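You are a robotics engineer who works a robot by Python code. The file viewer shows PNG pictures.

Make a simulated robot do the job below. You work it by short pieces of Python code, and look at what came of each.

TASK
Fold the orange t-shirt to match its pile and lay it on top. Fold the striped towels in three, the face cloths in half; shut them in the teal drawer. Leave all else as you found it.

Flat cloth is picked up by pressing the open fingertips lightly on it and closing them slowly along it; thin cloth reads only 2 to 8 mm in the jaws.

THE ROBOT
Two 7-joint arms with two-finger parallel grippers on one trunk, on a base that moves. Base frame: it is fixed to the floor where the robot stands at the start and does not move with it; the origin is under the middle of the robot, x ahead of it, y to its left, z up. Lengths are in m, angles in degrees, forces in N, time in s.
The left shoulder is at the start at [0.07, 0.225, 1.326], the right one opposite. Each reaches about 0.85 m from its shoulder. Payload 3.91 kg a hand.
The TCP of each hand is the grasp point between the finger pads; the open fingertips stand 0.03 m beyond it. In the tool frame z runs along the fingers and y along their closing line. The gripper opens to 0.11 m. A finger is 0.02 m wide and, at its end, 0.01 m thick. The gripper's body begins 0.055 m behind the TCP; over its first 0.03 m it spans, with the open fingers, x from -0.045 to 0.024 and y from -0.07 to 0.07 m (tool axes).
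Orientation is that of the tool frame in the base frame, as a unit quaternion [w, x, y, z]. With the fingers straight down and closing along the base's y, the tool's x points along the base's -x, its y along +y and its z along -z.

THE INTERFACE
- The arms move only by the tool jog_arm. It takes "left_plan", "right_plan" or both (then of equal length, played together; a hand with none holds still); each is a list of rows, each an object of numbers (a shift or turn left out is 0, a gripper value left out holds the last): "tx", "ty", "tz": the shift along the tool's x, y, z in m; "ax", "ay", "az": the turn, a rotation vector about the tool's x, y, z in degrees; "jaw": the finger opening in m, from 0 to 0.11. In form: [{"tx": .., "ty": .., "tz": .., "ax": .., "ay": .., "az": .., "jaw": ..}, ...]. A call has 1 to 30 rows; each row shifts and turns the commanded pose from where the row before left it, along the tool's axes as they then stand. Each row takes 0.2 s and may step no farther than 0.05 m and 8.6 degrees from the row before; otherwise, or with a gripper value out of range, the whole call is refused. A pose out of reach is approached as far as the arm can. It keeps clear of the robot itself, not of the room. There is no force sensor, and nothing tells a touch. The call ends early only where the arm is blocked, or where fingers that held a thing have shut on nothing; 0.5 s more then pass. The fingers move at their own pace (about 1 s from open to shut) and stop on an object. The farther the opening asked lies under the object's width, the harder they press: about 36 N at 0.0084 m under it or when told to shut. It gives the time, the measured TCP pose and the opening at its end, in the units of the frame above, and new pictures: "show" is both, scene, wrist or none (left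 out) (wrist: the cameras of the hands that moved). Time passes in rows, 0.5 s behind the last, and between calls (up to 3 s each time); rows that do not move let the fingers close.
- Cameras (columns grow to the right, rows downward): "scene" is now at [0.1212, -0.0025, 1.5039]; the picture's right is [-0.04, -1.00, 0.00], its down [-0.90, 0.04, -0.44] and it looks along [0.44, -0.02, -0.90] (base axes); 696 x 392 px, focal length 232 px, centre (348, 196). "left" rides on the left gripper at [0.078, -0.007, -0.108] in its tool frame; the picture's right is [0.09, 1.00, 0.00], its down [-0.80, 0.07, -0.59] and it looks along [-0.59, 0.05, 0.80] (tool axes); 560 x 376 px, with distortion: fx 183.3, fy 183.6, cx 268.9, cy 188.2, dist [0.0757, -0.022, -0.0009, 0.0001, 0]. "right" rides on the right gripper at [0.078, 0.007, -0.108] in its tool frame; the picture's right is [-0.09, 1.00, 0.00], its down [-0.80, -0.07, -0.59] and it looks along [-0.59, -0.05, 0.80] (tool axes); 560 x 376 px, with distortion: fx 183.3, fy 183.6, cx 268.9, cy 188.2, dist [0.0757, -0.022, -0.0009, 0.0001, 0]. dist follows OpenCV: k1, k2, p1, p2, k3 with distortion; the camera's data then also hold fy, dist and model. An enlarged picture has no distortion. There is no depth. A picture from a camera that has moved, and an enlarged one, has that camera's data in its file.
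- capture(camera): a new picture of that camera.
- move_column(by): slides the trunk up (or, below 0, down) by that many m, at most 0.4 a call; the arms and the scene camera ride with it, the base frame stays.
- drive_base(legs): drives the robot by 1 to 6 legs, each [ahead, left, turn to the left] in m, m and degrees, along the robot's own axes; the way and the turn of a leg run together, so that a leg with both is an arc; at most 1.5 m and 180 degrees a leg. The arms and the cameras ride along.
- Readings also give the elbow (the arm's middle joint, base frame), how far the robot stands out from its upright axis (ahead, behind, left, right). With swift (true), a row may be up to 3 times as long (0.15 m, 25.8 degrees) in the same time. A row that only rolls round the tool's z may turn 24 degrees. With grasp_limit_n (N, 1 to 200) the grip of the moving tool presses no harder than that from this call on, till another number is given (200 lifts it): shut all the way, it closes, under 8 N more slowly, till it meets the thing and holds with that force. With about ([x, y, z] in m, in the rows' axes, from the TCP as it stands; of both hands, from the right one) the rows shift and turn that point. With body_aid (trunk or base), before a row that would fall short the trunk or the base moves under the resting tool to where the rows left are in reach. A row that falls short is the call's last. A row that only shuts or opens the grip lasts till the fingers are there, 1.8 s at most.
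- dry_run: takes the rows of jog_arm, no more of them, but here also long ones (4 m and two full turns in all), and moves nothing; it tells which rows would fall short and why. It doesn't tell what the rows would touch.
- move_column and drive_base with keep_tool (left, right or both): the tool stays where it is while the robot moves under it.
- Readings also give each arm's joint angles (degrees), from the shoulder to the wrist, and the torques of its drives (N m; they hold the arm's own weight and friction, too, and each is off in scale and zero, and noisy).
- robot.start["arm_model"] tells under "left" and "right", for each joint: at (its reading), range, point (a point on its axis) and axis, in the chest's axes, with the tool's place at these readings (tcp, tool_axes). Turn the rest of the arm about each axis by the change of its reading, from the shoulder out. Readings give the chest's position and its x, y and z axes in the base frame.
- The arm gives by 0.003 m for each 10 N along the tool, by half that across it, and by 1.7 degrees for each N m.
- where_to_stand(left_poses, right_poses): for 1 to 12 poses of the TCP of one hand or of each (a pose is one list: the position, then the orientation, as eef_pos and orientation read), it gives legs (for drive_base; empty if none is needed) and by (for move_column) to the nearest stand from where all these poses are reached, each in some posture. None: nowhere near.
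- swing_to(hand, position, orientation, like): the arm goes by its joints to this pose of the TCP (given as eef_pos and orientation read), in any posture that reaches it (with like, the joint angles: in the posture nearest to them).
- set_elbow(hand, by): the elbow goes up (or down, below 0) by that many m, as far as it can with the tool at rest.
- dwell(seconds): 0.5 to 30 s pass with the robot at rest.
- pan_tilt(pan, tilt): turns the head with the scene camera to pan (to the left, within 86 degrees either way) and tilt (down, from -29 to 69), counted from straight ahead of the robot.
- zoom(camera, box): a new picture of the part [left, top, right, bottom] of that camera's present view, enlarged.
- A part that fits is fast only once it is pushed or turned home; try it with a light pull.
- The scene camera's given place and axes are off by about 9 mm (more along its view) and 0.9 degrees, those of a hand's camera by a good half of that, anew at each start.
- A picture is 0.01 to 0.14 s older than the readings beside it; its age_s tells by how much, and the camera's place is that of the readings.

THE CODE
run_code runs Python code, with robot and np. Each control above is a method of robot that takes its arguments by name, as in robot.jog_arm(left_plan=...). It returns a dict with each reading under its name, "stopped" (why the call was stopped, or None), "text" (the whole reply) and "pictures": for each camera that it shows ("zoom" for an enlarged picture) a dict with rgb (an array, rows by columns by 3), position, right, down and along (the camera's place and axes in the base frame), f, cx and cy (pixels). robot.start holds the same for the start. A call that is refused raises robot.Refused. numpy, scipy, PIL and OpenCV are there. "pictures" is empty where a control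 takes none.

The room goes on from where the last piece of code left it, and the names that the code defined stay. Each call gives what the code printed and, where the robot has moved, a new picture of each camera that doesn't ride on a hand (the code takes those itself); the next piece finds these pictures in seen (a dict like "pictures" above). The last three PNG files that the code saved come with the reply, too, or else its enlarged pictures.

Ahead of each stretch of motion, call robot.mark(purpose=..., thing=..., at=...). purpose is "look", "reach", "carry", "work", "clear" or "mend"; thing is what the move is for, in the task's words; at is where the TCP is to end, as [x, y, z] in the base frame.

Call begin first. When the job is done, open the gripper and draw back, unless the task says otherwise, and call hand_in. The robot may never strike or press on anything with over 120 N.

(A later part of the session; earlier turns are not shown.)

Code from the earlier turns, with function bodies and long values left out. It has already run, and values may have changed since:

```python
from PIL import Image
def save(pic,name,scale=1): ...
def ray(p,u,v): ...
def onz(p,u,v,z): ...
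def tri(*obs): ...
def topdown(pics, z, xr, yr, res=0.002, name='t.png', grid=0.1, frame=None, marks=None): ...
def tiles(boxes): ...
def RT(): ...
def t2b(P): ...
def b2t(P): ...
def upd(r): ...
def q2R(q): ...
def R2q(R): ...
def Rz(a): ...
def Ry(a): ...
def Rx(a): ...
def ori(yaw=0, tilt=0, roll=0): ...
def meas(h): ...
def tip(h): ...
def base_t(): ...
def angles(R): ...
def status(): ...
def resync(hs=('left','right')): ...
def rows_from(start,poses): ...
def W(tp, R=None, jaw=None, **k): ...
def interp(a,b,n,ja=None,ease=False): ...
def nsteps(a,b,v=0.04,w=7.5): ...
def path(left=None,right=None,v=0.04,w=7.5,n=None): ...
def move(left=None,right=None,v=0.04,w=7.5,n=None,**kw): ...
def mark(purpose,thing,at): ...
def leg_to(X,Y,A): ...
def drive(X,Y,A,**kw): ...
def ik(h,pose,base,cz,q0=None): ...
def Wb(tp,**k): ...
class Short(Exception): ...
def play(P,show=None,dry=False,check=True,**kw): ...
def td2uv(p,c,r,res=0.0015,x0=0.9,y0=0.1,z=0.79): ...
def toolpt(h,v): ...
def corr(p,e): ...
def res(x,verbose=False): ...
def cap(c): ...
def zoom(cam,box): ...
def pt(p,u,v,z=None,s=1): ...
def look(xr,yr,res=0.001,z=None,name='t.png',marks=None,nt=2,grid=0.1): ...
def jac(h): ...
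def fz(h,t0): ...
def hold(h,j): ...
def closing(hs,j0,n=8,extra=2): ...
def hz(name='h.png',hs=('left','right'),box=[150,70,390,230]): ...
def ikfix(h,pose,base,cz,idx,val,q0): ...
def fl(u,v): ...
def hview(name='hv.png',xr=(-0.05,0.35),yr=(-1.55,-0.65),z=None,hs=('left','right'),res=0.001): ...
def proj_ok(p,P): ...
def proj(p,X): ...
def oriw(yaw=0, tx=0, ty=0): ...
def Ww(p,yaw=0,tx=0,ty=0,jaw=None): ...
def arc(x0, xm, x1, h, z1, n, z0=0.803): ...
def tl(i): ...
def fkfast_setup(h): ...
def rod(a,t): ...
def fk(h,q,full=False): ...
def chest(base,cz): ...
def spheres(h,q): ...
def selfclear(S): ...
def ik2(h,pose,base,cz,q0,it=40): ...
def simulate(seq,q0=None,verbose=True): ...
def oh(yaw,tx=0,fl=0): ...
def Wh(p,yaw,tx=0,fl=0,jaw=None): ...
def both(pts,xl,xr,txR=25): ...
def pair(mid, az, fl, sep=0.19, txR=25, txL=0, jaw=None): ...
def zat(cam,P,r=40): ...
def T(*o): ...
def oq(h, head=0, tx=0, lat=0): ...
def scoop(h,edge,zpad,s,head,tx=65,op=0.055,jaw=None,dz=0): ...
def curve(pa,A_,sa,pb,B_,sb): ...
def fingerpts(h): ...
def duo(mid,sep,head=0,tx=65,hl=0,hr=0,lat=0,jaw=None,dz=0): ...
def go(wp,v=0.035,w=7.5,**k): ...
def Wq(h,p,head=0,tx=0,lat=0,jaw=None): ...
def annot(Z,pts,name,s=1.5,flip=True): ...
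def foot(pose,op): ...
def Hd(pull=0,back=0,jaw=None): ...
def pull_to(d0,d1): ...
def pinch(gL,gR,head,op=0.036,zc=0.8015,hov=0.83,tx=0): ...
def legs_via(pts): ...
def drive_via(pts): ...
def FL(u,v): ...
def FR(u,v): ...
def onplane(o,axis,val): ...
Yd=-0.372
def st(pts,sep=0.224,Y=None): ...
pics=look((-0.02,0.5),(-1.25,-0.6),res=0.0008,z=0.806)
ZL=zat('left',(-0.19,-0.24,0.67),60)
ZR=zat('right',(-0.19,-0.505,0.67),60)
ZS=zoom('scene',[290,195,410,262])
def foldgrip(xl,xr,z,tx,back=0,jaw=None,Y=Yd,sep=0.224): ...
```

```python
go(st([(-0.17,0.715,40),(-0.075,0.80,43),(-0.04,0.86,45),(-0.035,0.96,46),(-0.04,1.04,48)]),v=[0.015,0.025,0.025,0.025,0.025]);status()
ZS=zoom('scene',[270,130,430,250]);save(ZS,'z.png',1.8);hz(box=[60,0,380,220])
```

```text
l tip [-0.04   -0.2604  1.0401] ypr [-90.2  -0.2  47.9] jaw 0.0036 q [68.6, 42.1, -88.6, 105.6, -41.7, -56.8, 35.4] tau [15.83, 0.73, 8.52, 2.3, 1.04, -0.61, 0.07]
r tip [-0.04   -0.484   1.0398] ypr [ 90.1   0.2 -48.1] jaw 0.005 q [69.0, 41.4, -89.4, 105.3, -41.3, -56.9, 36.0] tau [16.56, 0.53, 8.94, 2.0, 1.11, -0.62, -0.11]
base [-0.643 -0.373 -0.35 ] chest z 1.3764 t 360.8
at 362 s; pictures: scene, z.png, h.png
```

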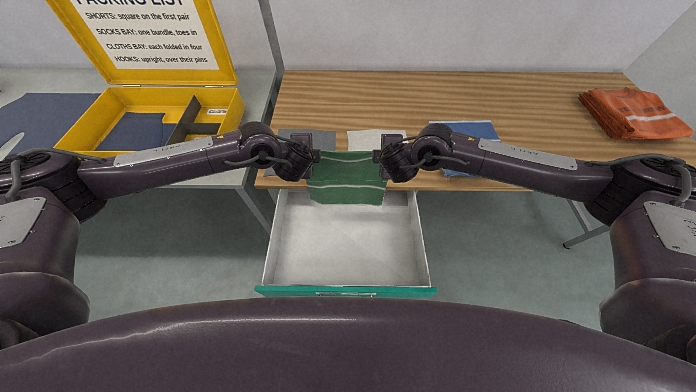

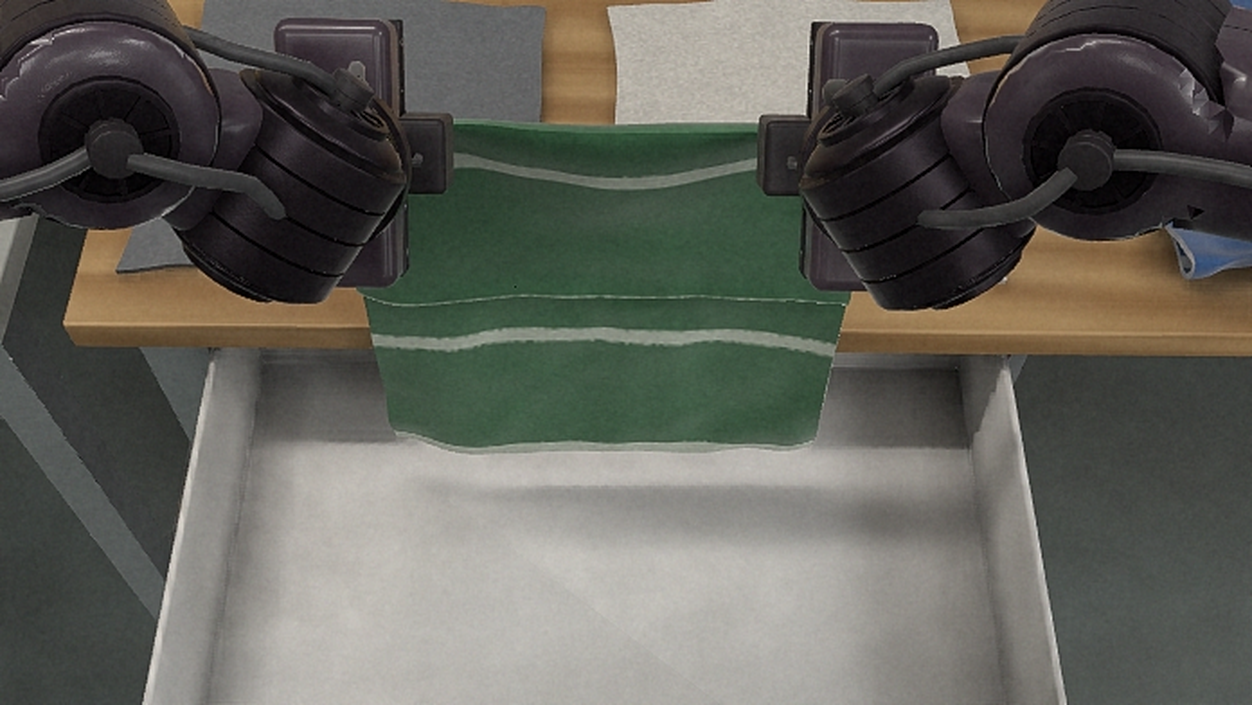

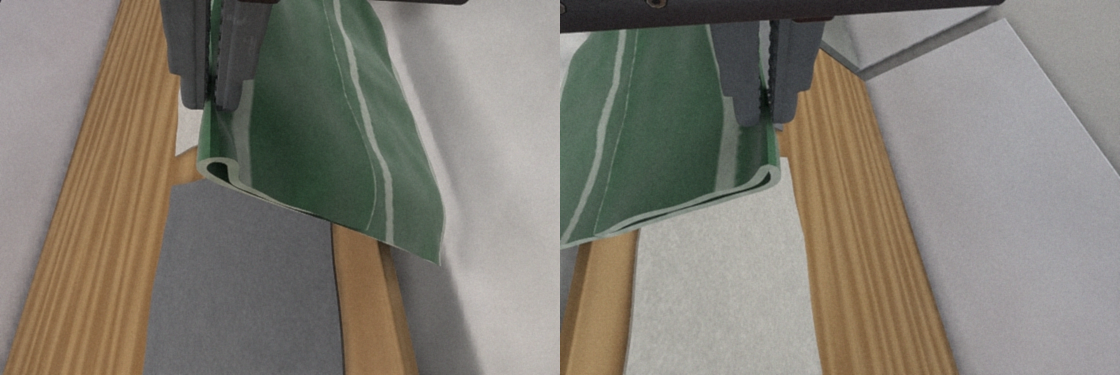

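```python
ZL=zoom('left',[60,0,380,220]);H,Wd=ZL['rgb'].shape[:2]
print(T((ZS,390,432,1.8),FL(441,266)))
curve(ZS,[(470,451),(520,449)],1.8,ZL,[(Wd-1-u,H-1-v) for u,v in((441,266),(445,215),(428,150),(405,90),(385,30))],1)
```

```text
(array([-0.0241, -0.2198,  0.7106]), [0.0072, 0.0072])
(470, 451) [-0.0211 -0.2683  0.6669] 0.0
(520, 449) [-0.0335 -0.3077  0.6933] 0.0001
at 364 s; pictures: 668_zoom.png
```

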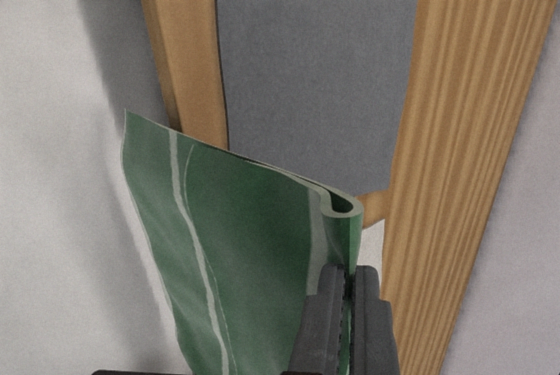

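```python
mark('work','green striped towel',(-0.225,-0.26,0.705))
go(st([(-0.20,1.025,42),(-0.292,1.006,34),(-0.29,1.0,34),(-0.215,0.975,38),(-0.17,0.947,42),(-0.055,0.848,45),(-0.026,0.828,45)]),v=[0.035,0.025,0.003,0.018,0.022,0.028,0.02]);status()
pics=look((-0.4,0.1),(-0.7,-0.05),res=0.0007,z=0.661);hz(box=[0,0,560,376])
```

```text
l tip [-0.026  -0.2605  0.8276] ypr [-89.9  -0.2  44.7] jaw 0.0036 q [68.5, 19.8, -126.7, 71.0, -10.5, -41.2, 41.4] tau [16.91, 0.42, 5.89, 0.39, 0.96, -0.61, 0.16]
r tip [-0.0254 -0.4837  0.8286] ypr [ 89.9  -0.  -44.9] jaw 0.005 q [67.4, 19.8, -124.8, 70.7, -10.3, -41.8, 39.7] tau [17.87, 0.39, 6.3, 0.36, 1.01, -0.6, -0.04]
base [-0.643 -0.373 -0.35 ] chest z 1.3767 t 370.4
at 371 s; pictures: scene, t.png, h.png
```

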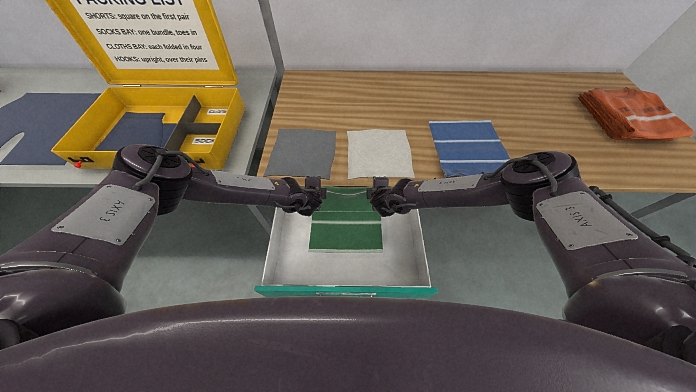

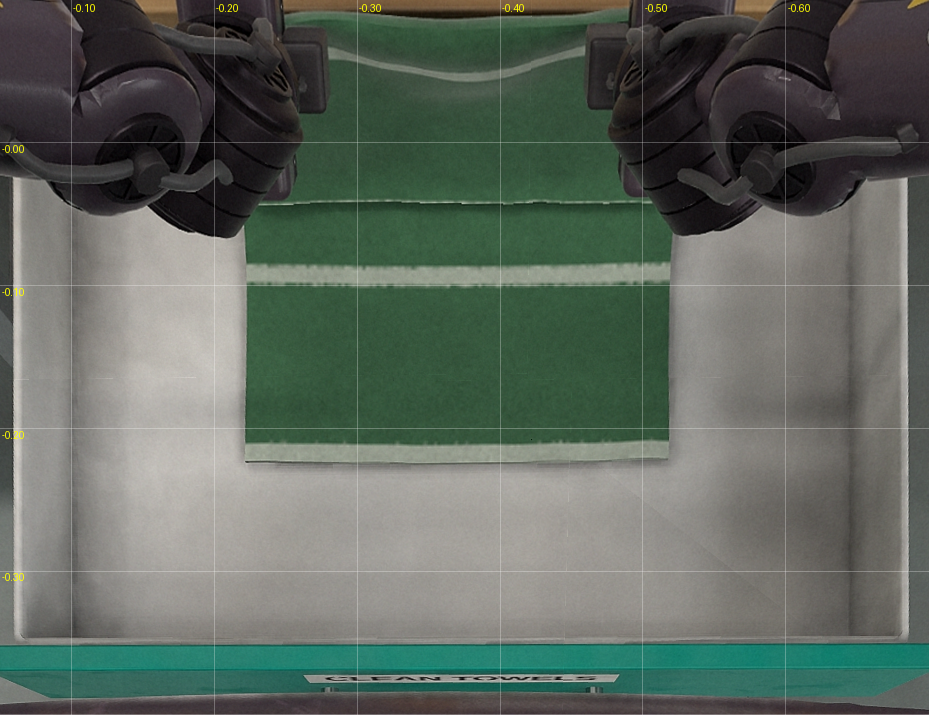

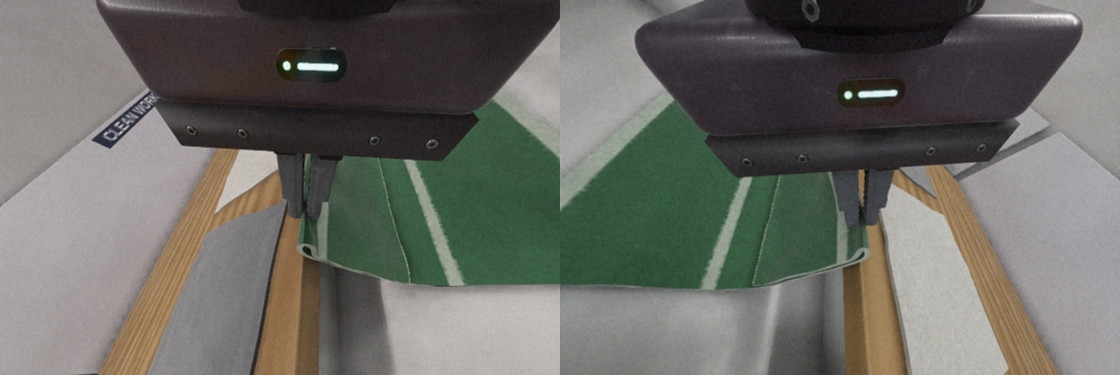

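```python
go(st([(-0.048,0.818,45),(-0.078,0.802,45),(-0.127,0.767,43),(-0.176,0.722,40),(-0.206,0.692,37),(-0.216,0.678,36)]),v=0.016);status()
pics=look((-0.4,0.1),(-0.7,-0.05),res=0.0007,z=0.672);hz(box=[60,0,480,280])
```

```text
l tip [-0.2166 -0.2606  0.6785] ypr [-90.1  -0.   35.8] jaw 0.0036 q [43.3, 19.4, -126.2, 66.0, 7.6, -45.8, 28.5] tau [10.6, 0.59, 3.52, 2.97, 0.69, -0.14, 0.19]
r tip [-0.2151 -0.4844  0.678 ] ypr [ 90.   -0.2 -35.9] jaw 0.005 q [43.7, 18.0, -127.1, 65.2, 6.6, -46.2, 30.2] tau [10.88, -0.72, 4.28, 2.04, 0.79, -0.25, -0.03]
base [-0.643 -0.373 -0.35 ] chest z 1.3766 t 375.4
at 375 s; pictures: scene, t.png, h.png
```

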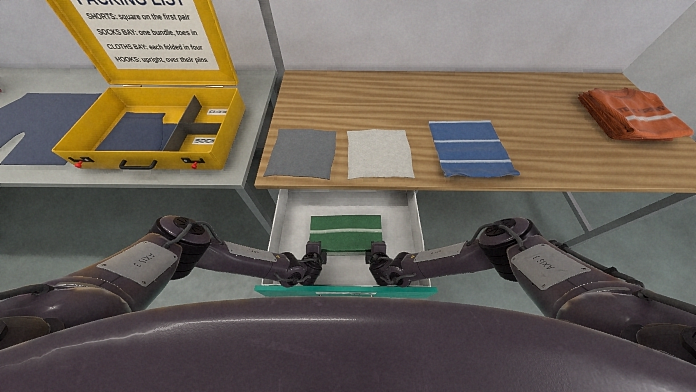

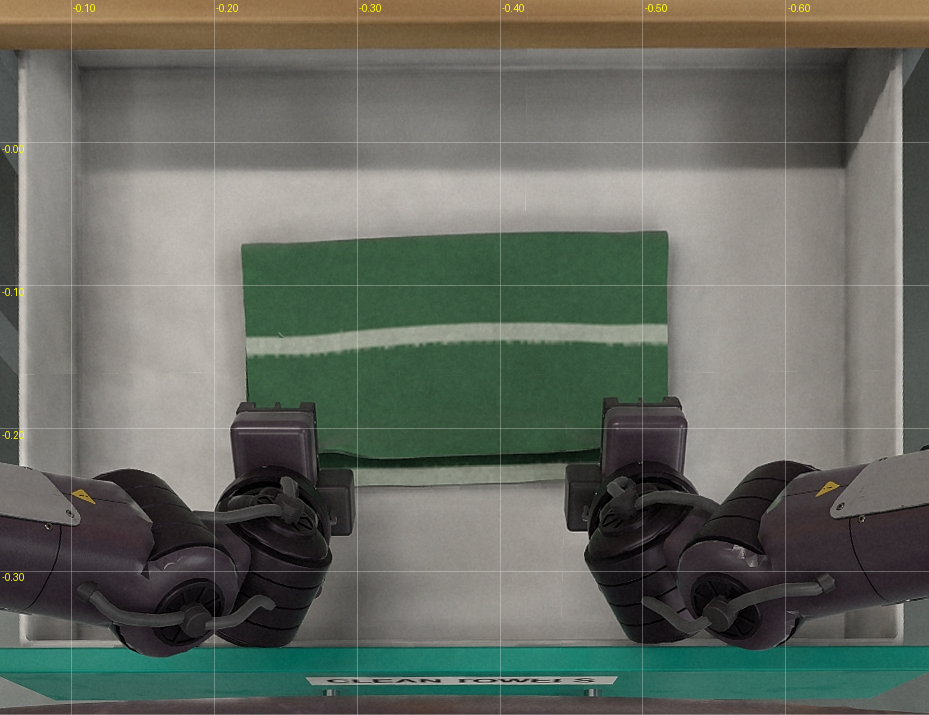

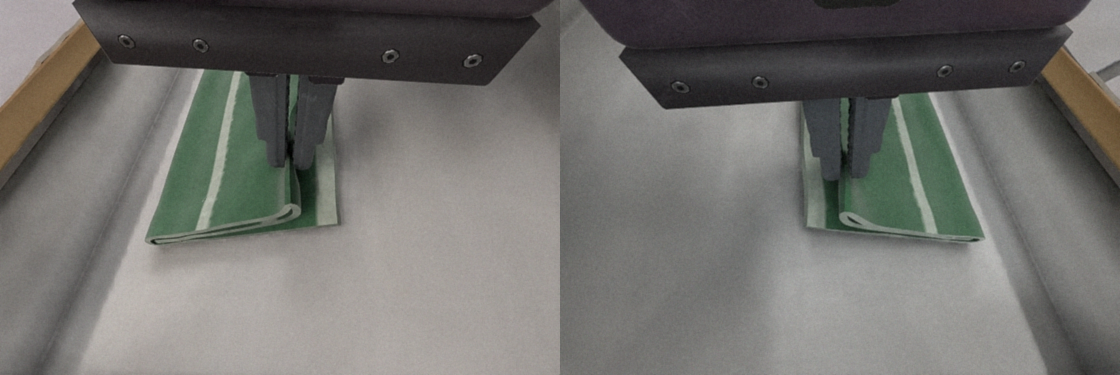

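```python
mark('clear','green striped towel',(-0.25,-0.26,0.90))
go([duo((-0.221,Yd,0.679),0.224,0,35),duo((-0.222,Yd,0.681),0.224,0,35,jaw=0.022),duo((-0.242,Yd,0.705),0.224,0,30),duo((-0.28,Yd,0.88),0.224,0,18,jaw=0.036)],v=[0.01,0.003,0.018,0.04])
pics=look((-0.4,0.1),(-0.7,-0.05),res=0.0007,z=0.672,name='t0.png')
mark('reach','blue striped towel',(0.05,-0.80,0.84))
drive(-0.44,-0.91,0);status()
pics=look((-0.06,0.45),(-1.2,-0.6),res=0.0007,z=0.806)
ZS=zoom('scene',[290,190,410,250]);save(ZS,'z.png',1.5)
```

```text
base [-0.436 -0.914  0.65 ]
l tip [-0.0734 -0.7923  0.8798] ypr [-89.2  -0.   17.9] jaw 0.0356 q [48.0, 42.4, -89.8, 114.0, -61.4, -55.2, 56.4] tau [10.59, 1.47, 5.63, 5.38, 0.21, -0.35, 0.18]
r tip [-0.0707 -1.0162  0.8796] ypr [ 90.5   0.2 -18. ] jaw 0.0356 q [50.0, 41.3, -92.2, 113.7, -61.1, -54.9, 58.0] tau [11.29, 1.53, 6.28, 4.69, 0.25, -0.37, -0.03]
base [-0.436 -0.914  0.65 ] chest z 1.3763 t 381.5
at 382 s; pictures: scene, t0.png, t.png, z.png
```

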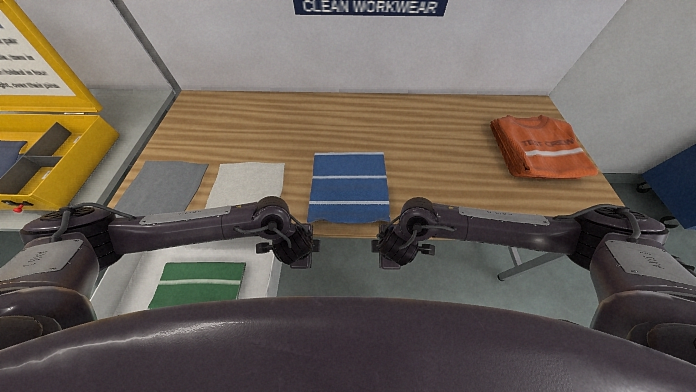

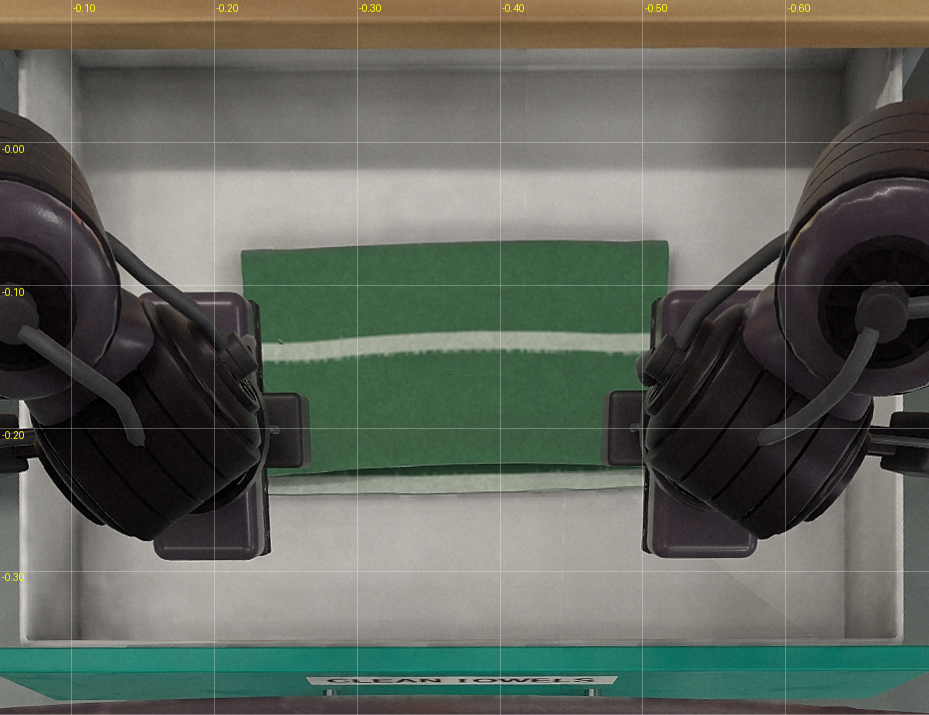

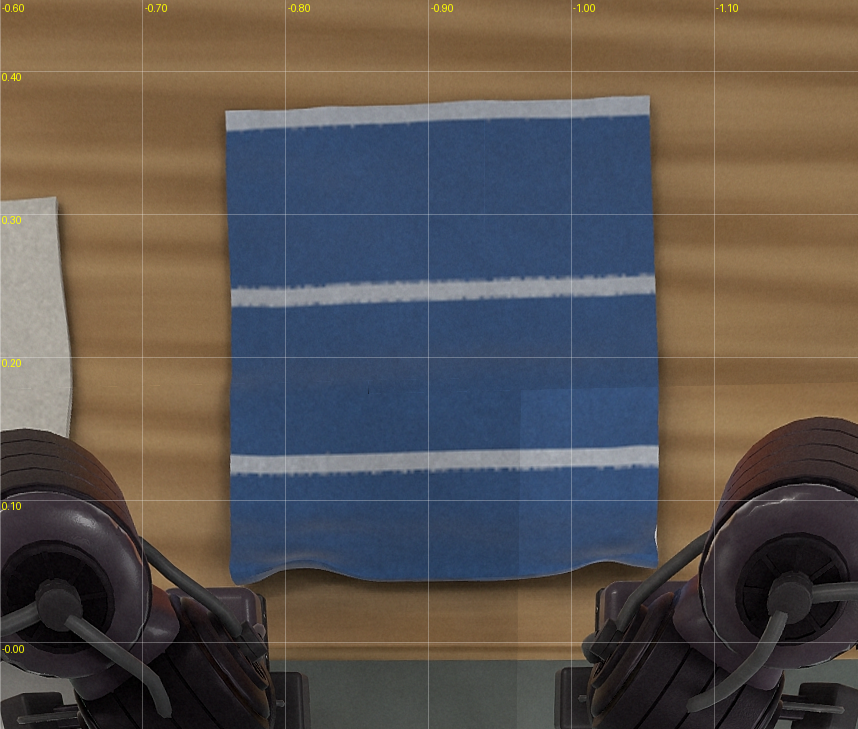

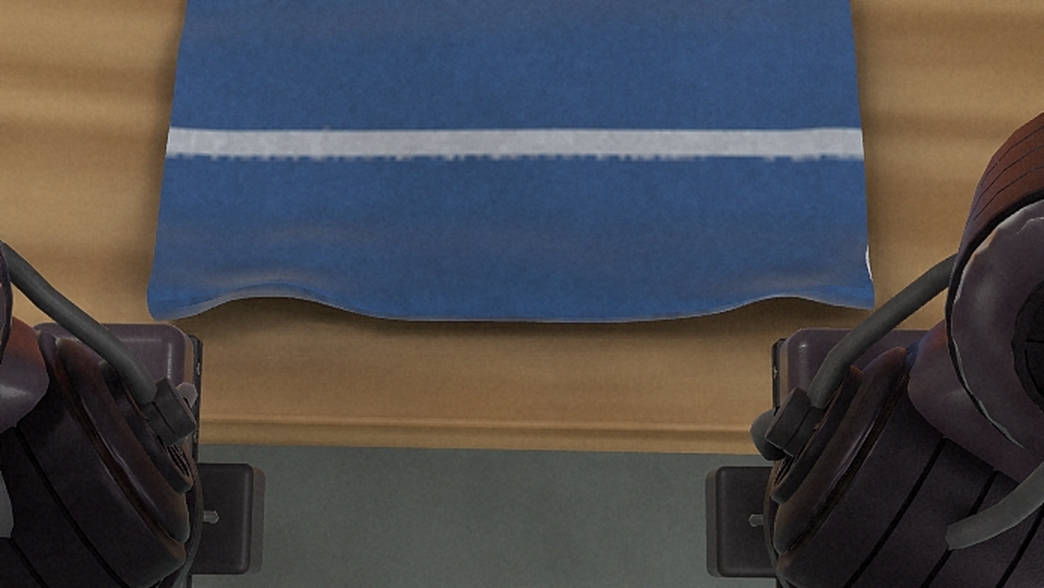

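```python
status()
```

```text
l tip [-0.0734 -0.7923  0.8798] ypr [-89.2  -0.   17.9] jaw 0.0356 q [48.0, 42.4, -89.8, 114.0, -61.4, -55.2, 56.4] tau [10.59, 1.47, 5.63, 5.38, 0.21, -0.35, 0.18]
r tip [-0.0707 -1.0162  0.8796] ypr [ 90.5   0.2 -18. ] jaw 0.0356 q [50.0, 41.3, -92.2, 113.7, -61.1, -54.9, 58.0] tau [11.29, 1.53, 6.28, 4.69, 0.25, -0.37, -0.03]
base [-0.436 -0.914  0.65 ] chest z 1.3763 t 381.5
at 382 s; pictures: none, as the robot has not moved
```

```python
save(cap('scene')['rgb'],'s.png') if False else Image.fromarray(cap('scene')['rgb']).resize((1392,784)).save('s.png')
hz('h.png',box=[90,40,450,300])
_=look((-0.1,0.5),(-1.2,-0.6))
```

```text
at 382 s; pictures: s.png, h.png, t.png
```

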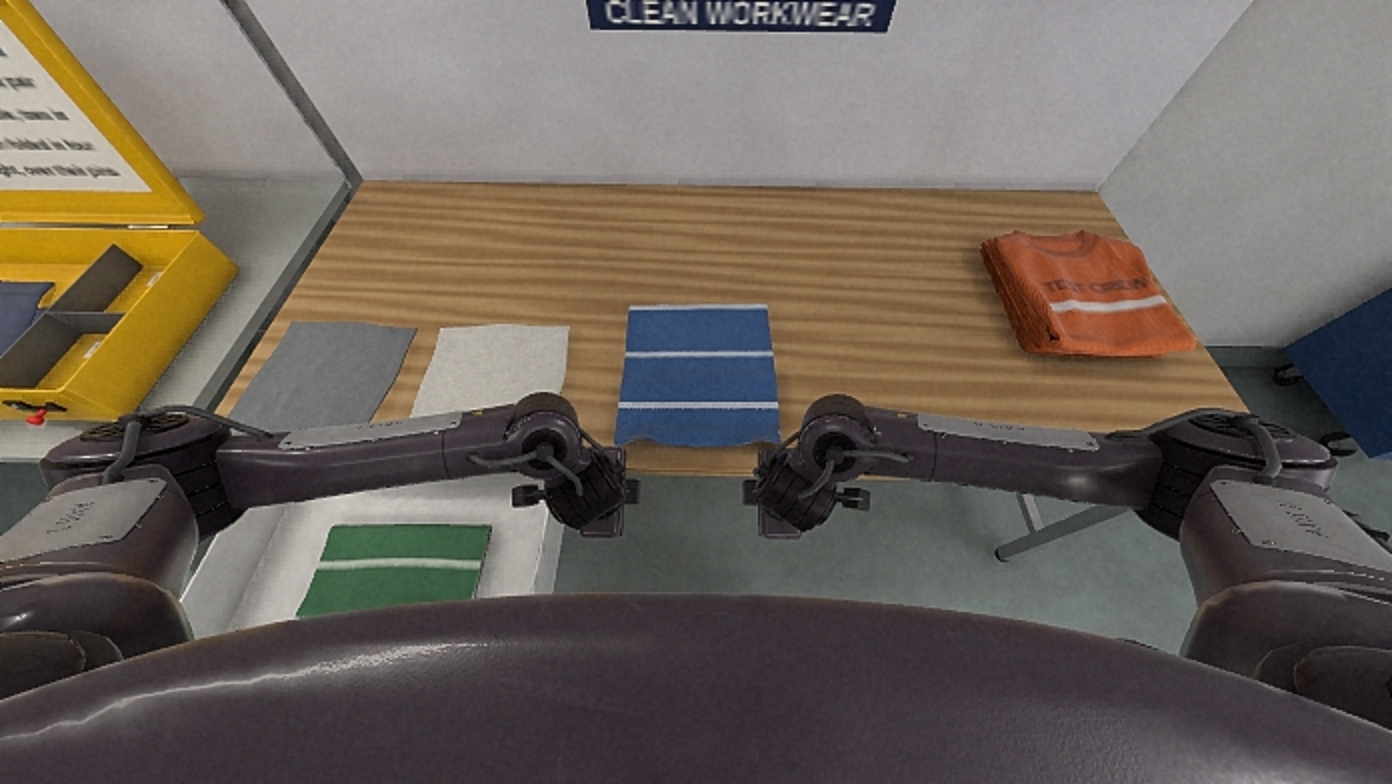

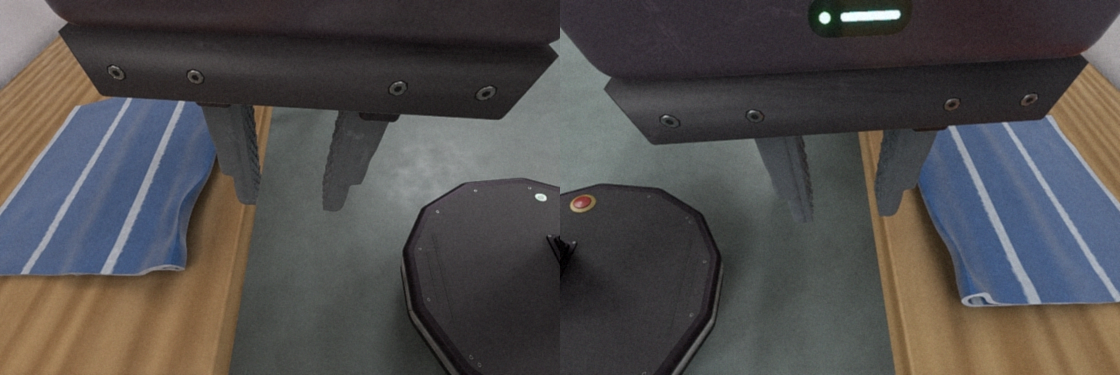

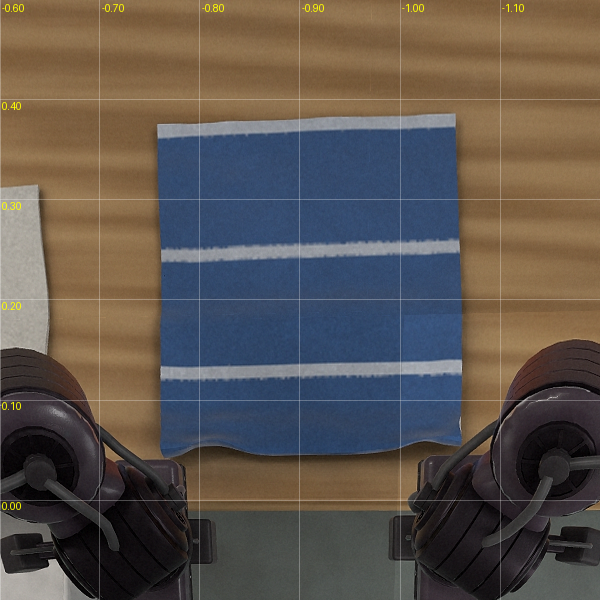

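```python
zl=zoom('left',[300,110,420,230]);zr=zoom('right',[110,85,230,205])
print(zl['rgb'].shape)
Image.fromarray(np.hstack([zl['rgb'][::-1,::-1],zr['rgb'][::-1,::-1]])).save('h.png')
S=cap('scene');uv=proj(S,t2b([[0.0,-0.74,0.8],[0.14,-0.74,0.8],[0.0,-1.08,0.8],[0.14,-1.08,0.8]]));b=np.r_[uv.min(0),uv.max(0)];print(b)
zs=zoom('scene',b);Image.fromarray(zs['rgb']).resize((zs['rgb'].shape[1]*2,zs['rgb'].shape[0]*2)).save('z.png')
hview(xr=(-0.03,0.25),yr=(-1.12,-0.70),z=0.808,res=0.0007)
```

```text
(375, 560, 3)
[299.6055 199.7771 397.1395 236.3651]
at 382 s; pictures: h.png, z.png, hv.png
```

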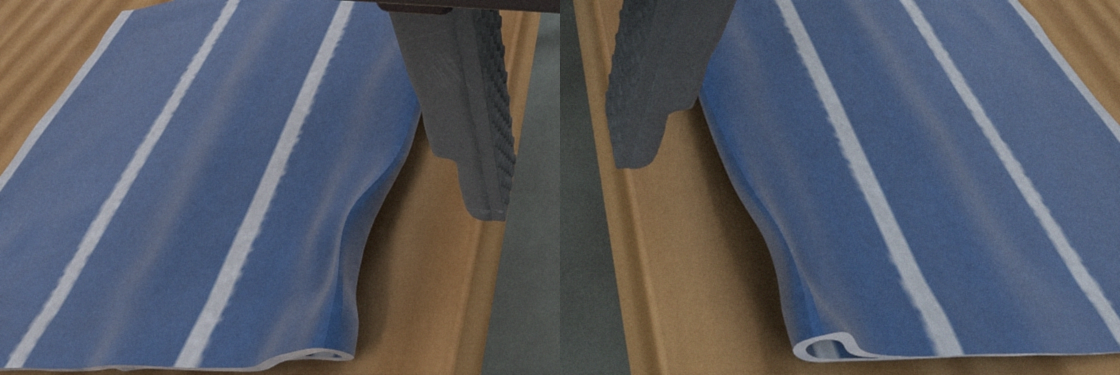

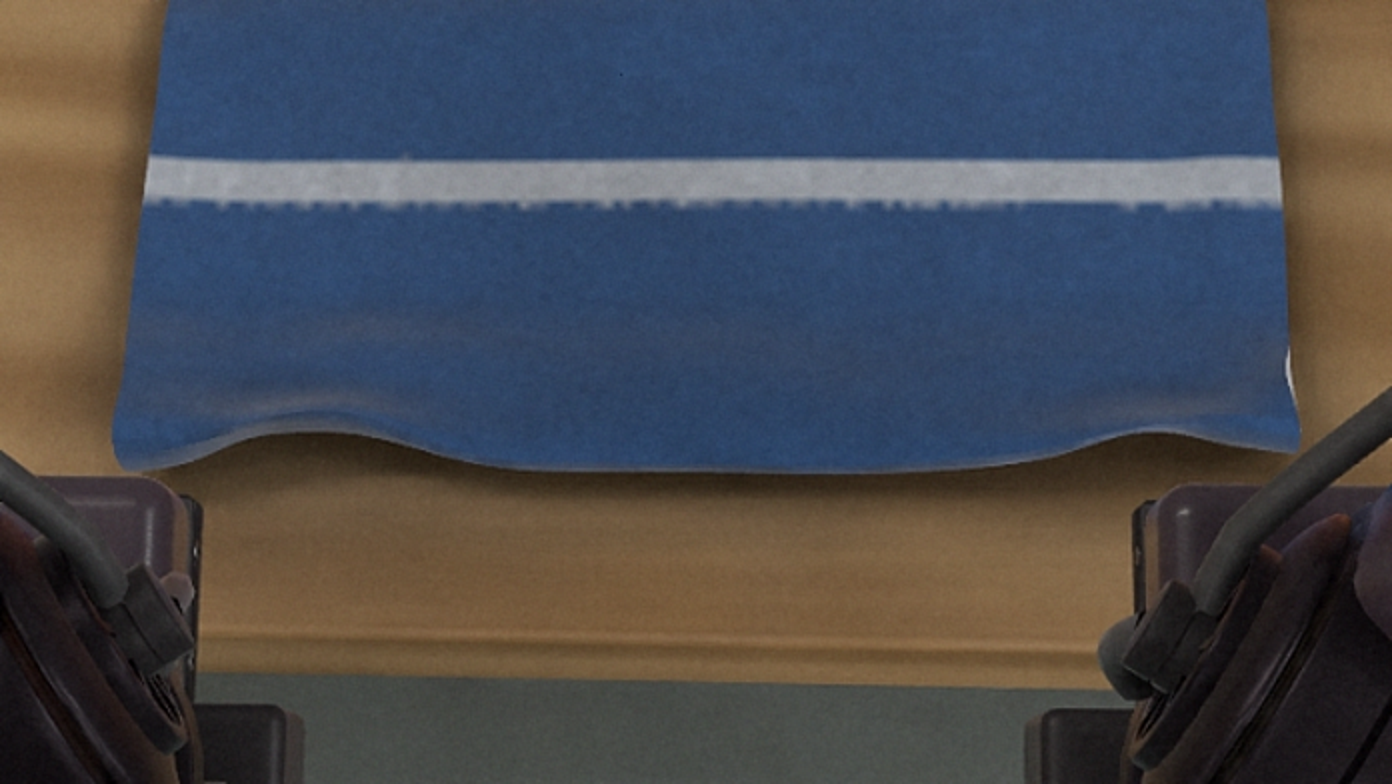

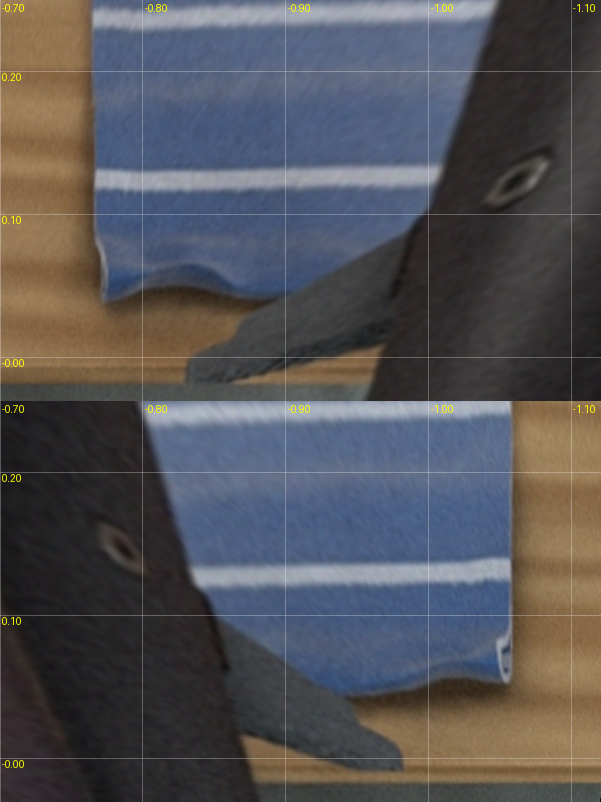

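```python
cl=cap('left');cr=cap('right')
ims=[]
for h,c,Y in(('left',cl,-0.762),('right',cr,-1.06)):
    uv=proj(c,t2b([[0.03,Y,0.80],[0.26,Y,0.80],[0.03,Y,0.83],[0.26,Y,0.83]]));print(uv)
    b=np.r_[uv.min(0)-8,uv.max(0)+8]
    z=zoom(h,b);ims.append(z['rgb'][::-1,::-1]);print(z['rgb'].shape)
    globals()['z'+h[0]]=z
Wd=max(i.shape[1] for i in ims)
im=np.vstack([np.pad(i,((0,0),(0,Wd-i.shape[1]),(0,0))) for i in ims])
Image.fromarray(im).resize((Wd*2,im.shape[0]*2),Image.LANCZOS).save('h.png')
```

```text
[[327.7139 105.0352]
 [456.8382 105.7876]
 [342.5528 111.6943]
 [479.5164 110.9972]]
(375, 560, 3)
[[204.8436  84.5947]
 [ 69.9674  85.9246]
 [188.5566  89.6827]
 [ 45.6897  90.0983]]
(375, 560, 3)
at 382 s; pictures: h.png
```

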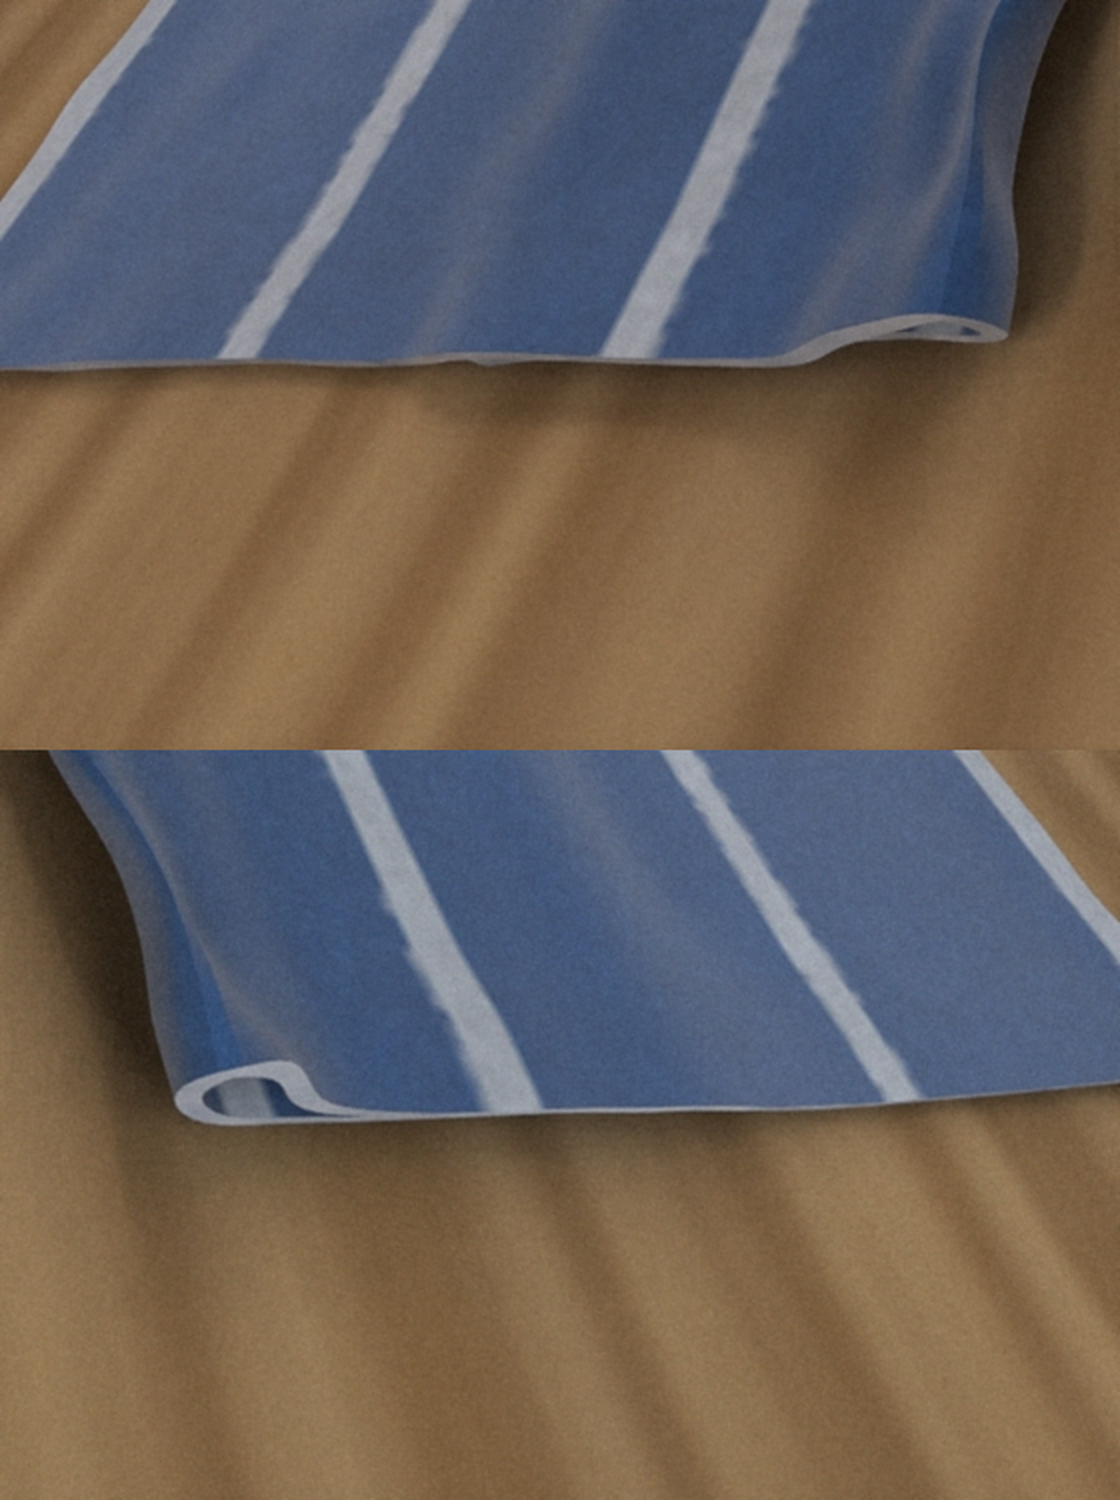

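```python
Yb=-0.911
mark('reach','blue striped towel',[0.065,Yb,0.821])
go([foldgrip(-0.02,-0.012,0.835,38,jaw=0.038,Y=Yb,sep=0.222),foldgrip(0.028,0.036,0.8222,45,jaw=0.038,Y=Yb,sep=0.222)],v=[0.03,0.025])
status()
hz('h.png',box=[190,90,370,220])
```

```text
l tip [ 0.0275 -0.7998  0.8227] ypr [-89.8   0.1  45.2] jaw 0.0386 q [62.0, 28.8, -131.9, 95.1, 12.1, -61.9, 25.0] tau [12.54, 0.36, 5.19, 3.6, 1.0, -0.39, 0.08]
r tip [ 0.036  -1.0215  0.8225] ypr [ 90.    0.1 -44.9] jaw 0.0389 q [62.7, 29.7, -131.6, 94.9, 9.9, -61.1, 27.2] tau [13.07, 1.11, 5.4, 3.04, 1.03, -0.35, -0.1]
base [-0.436 -0.915  0.65 ] chest z 1.3763 t 383.1
at 383 s; pictures: scene, h.png
```

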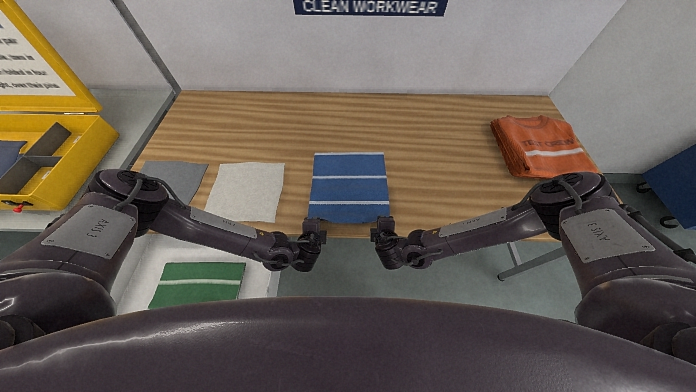

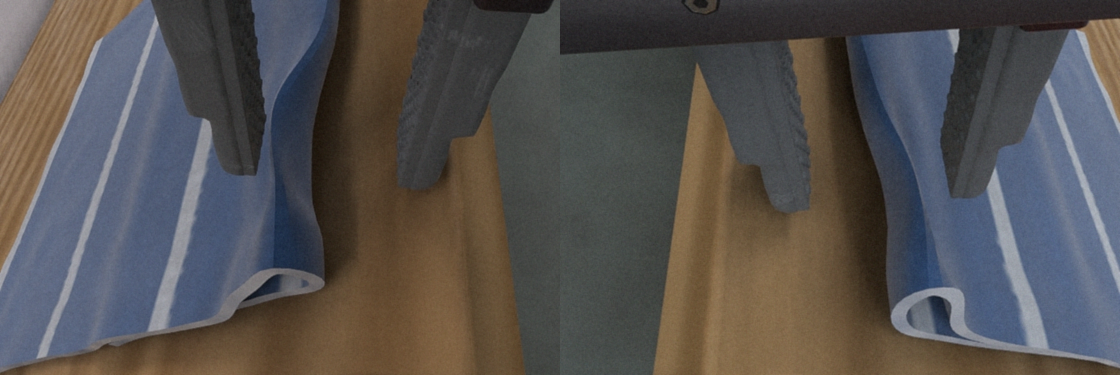

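```python
go([foldgrip(0.061,0.069,0.8214,45,Y=Yb,sep=0.222)],v=0.012)
status()
hz('h.png',box=[190,90,370,220])
```

```text
l tip [ 0.0613 -0.7993  0.8218] ypr [-89.7   0.   45.3] jaw 0.0386 q [60.9, 29.0, -126.6, 90.5, 7.0, -57.7, 25.2] tau [12.37, 0.06, 5.09, 3.65, 0.95, -0.24, 0.07]
r tip [ 0.0692 -1.0217  0.8211] ypr [ 90.   -0.1 -45.1] jaw 0.0389 q [62.5, 29.1, -128.0, 90.1, 5.1, -57.1, 28.8] tau [14.35, 0.34, 5.83, 2.09, 1.07, -0.44, -0.12]
base [-0.436 -0.915  0.65 ] chest z 1.3771 t 384.4
at 384 s; pictures: scene, h.png
```

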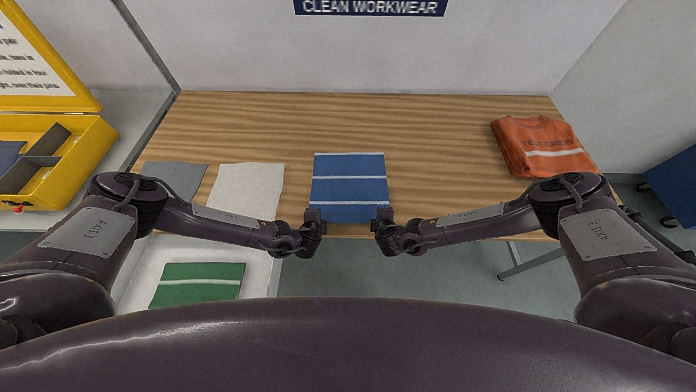

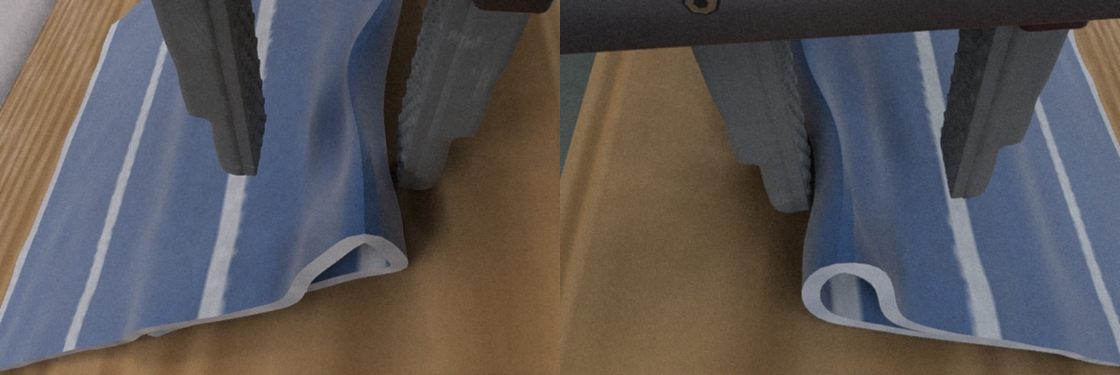

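```python
import cv2
from PIL import ImageDraw
def side(h,Y,xr,zr,res=0.0002):
    c=cap(h)
    uv=proj(c,t2b([[a,Y,b] for a in xr for b in zr]));b=np.r_[np.clip(uv.min(0)-4,0,None),uv.max(0)+4]
    z=zoom(h,b)
    xs=np.arange(xr[0],xr[1],res);zs=np.arange(zr[1],zr[0],-res)
    XX,ZZ=np.meshgrid(xs,zs);P=np.c_[XX.ravel(),np.full(XX.size,Y),ZZ.ravel()]
    uv=proj(z,t2b(P)).astype(np.float32).reshape(*XX.shape,2)
    im=Image.fromarray(cv2.remap(z['rgb'],uv[...,0],uv[...,1],cv2.INTER_LINEAR));d=ImageDraw.Draw(im)
    for x in np.arange(np.ceil(xr[0]/0.02)*0.02,xr[1],0.02):
        u=(x-xr[0])/res;d.line([(u,0),(u,im.size[1])],fill=(255,255,0),width=1);d.text((u+2,2),'%.2f'%x,fill=(255,255,0))
    for zz in np.arange(np.ceil(zr[0]/0.02)*0.02,zr[1],0.02):
        v=(zr[1]-zz)/res;d.line([(0,v),(im.size[0],v)],fill=(255,255,0),width=1);d.text((2,v+2),'%.2f'%zz,fill=(255,255,0))
    return np.array(im)
Image.fromarray(np.vstack([side('left',-0.764,(0.01,0.21),(0.785,0.85)),side('right',-1.058,(0.01,0.21),(0.785,0.85))])).save('sd.png')
ims=[]
for h in('left','right'):
    c=cap(h);uv=proj(c,t2b([tip(h)+[-0.008,0,-0.008]]))[0]
    ims.append(zoom(h,[uv[0]-45,uv[1]-30,uv[0]+45,uv[1]+30])['rgb'][::-1,::-1])
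Image.fromarray(np.hstack(ims)).save('h.png')
_=look((-0.05,0.45),(-1.15,-0.65))
```

```text
at 384 s; pictures: sd.png, h.png, t.png
```

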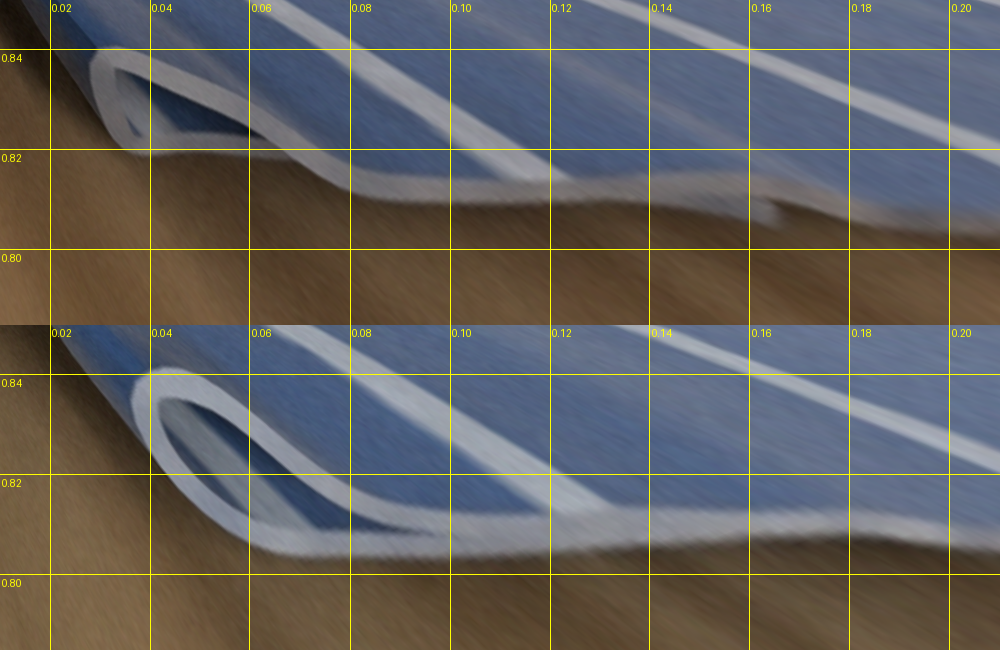

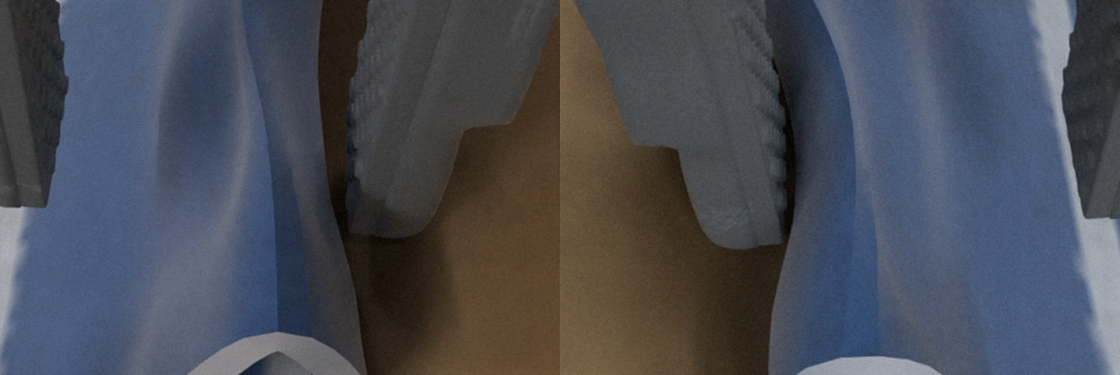

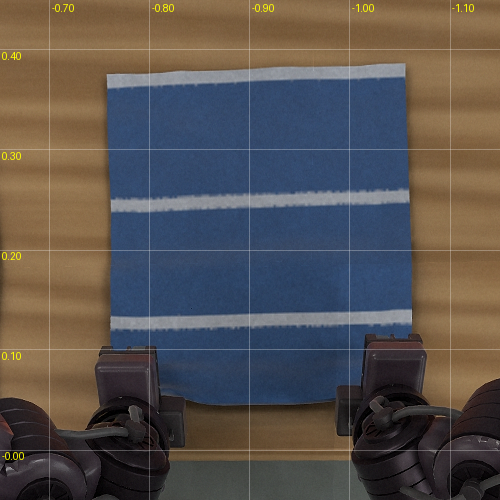

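```python
import copy
for h,Y,d,A,B in(('left',-0.764,[0.0338,0.0005,-0.0009],[(325,281),(275,270),(160,330)],[(408,262),(365,235),(211,315)]),('right',-1.058,[0.0332,0,-0.0014],[(331,320),(375,288),(470,345)],[(242,293),(290,264),(428,337)])):
    z=zoom(h,[190,90,370,220]);z0=dict(z);z0['position']=np.array(z['position'])-(t2b(np.array(d))-t2b(np.zeros(3)))
    print(h,'cam',b2t(np.array(z['position'])))
    for a,b in zip(A,B):
        print(onplane((z0,559-a[0],374-a[1],1),1,Y),onplane((z,559-b[0],374-b[1],1),1,Y))
    # silhouette of the fold at the finger's own Y
    Yf=tip(h)[1]
    for a,b in ({'left':[((313,150),(390,150))],'right':[((322,190),(256,190))]}[h]):
        print(' sil',onplane((z0,559-a[0],374-a[1],1),2,0.815),onplane((z,559-b[0],374-b[1],1),2,0.815))
hz('h.png',box=[190,90,370,220])
```

```text
left cam [-0.0379 -0.7232  0.9175]
[ 0.0229 -0.764   0.8243] [ 0.0323 -0.764   0.8227]
[ 0.0277 -0.764   0.8364] [ 0.0301 -0.764   0.8395]
[ 0.1165 -0.764   0.8132] [ 0.1151 -0.764   0.8153]
 sil [ 0.0419 -0.8118  0.815 ] [ 0.0432 -0.7995  0.815 ]
right cam [-0.0352 -1.0948  0.9159]
[ 0.0468 -1.058   0.8148] [ 0.0434 -1.058   0.8204]
[ 0.0353 -1.058   0.8397] [ 0.0398 -1.058   0.8398]
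[ 0.12   -1.058   0.8139] [ 0.1262 -1.058   0.8132]
 sil [ 0.0486 -1.0188  0.815 ] [ 0.0531 -1.0277  0.815 ]
at 384 s; pictures: h.png
```

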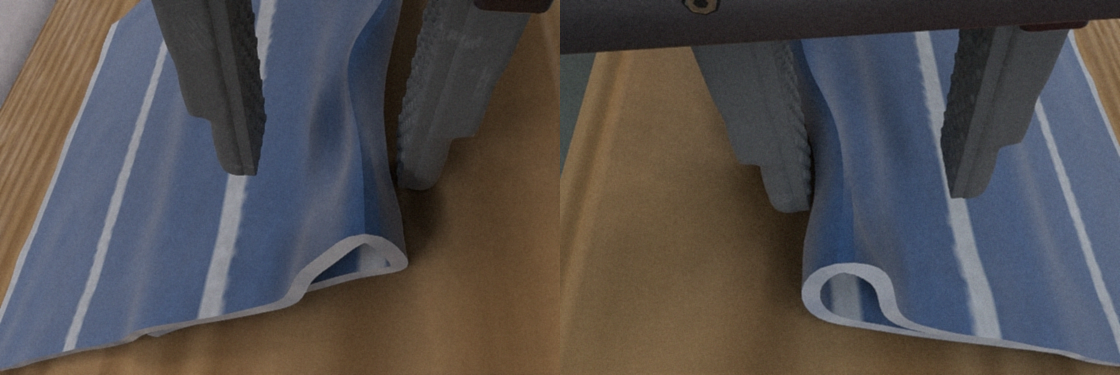

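```python
go([foldgrip(0.063,0.071,0.8092,15,Y=Yb,sep=0.222)],v=0.012,w=6)
ims=[zoom(h,[190,90,370,220])['rgb'][::-1,::-1] for h in('left','right')]
Image.fromarray(np.hstack(ims)).save('h0.png')
status()
```

```text
l tip [ 0.0626 -0.7993  0.8088] ypr [-90.   -0.   15.1] jaw 0.0386 q [56.3, 27.4, -95.7, 77.8, -48.6, -34.6, 38.7] tau [15.54, 0.18, 7.09, 2.84, 0.35, -0.13, 0.19]
r tip [ 0.0711 -1.0211  0.8091] ypr [ 90.4  -0.2 -15.1] jaw 0.0389 q [58.6, 27.6, -98.6, 77.2, -48.0, -32.5, 40.6] tau [16.58, 0.89, 7.02, 2.46, 0.42, -0.29, -0.04]
base [-0.436 -0.915  0.65 ] chest z 1.3758 t 386.1
at 386 s; pictures: scene, h0.png
```

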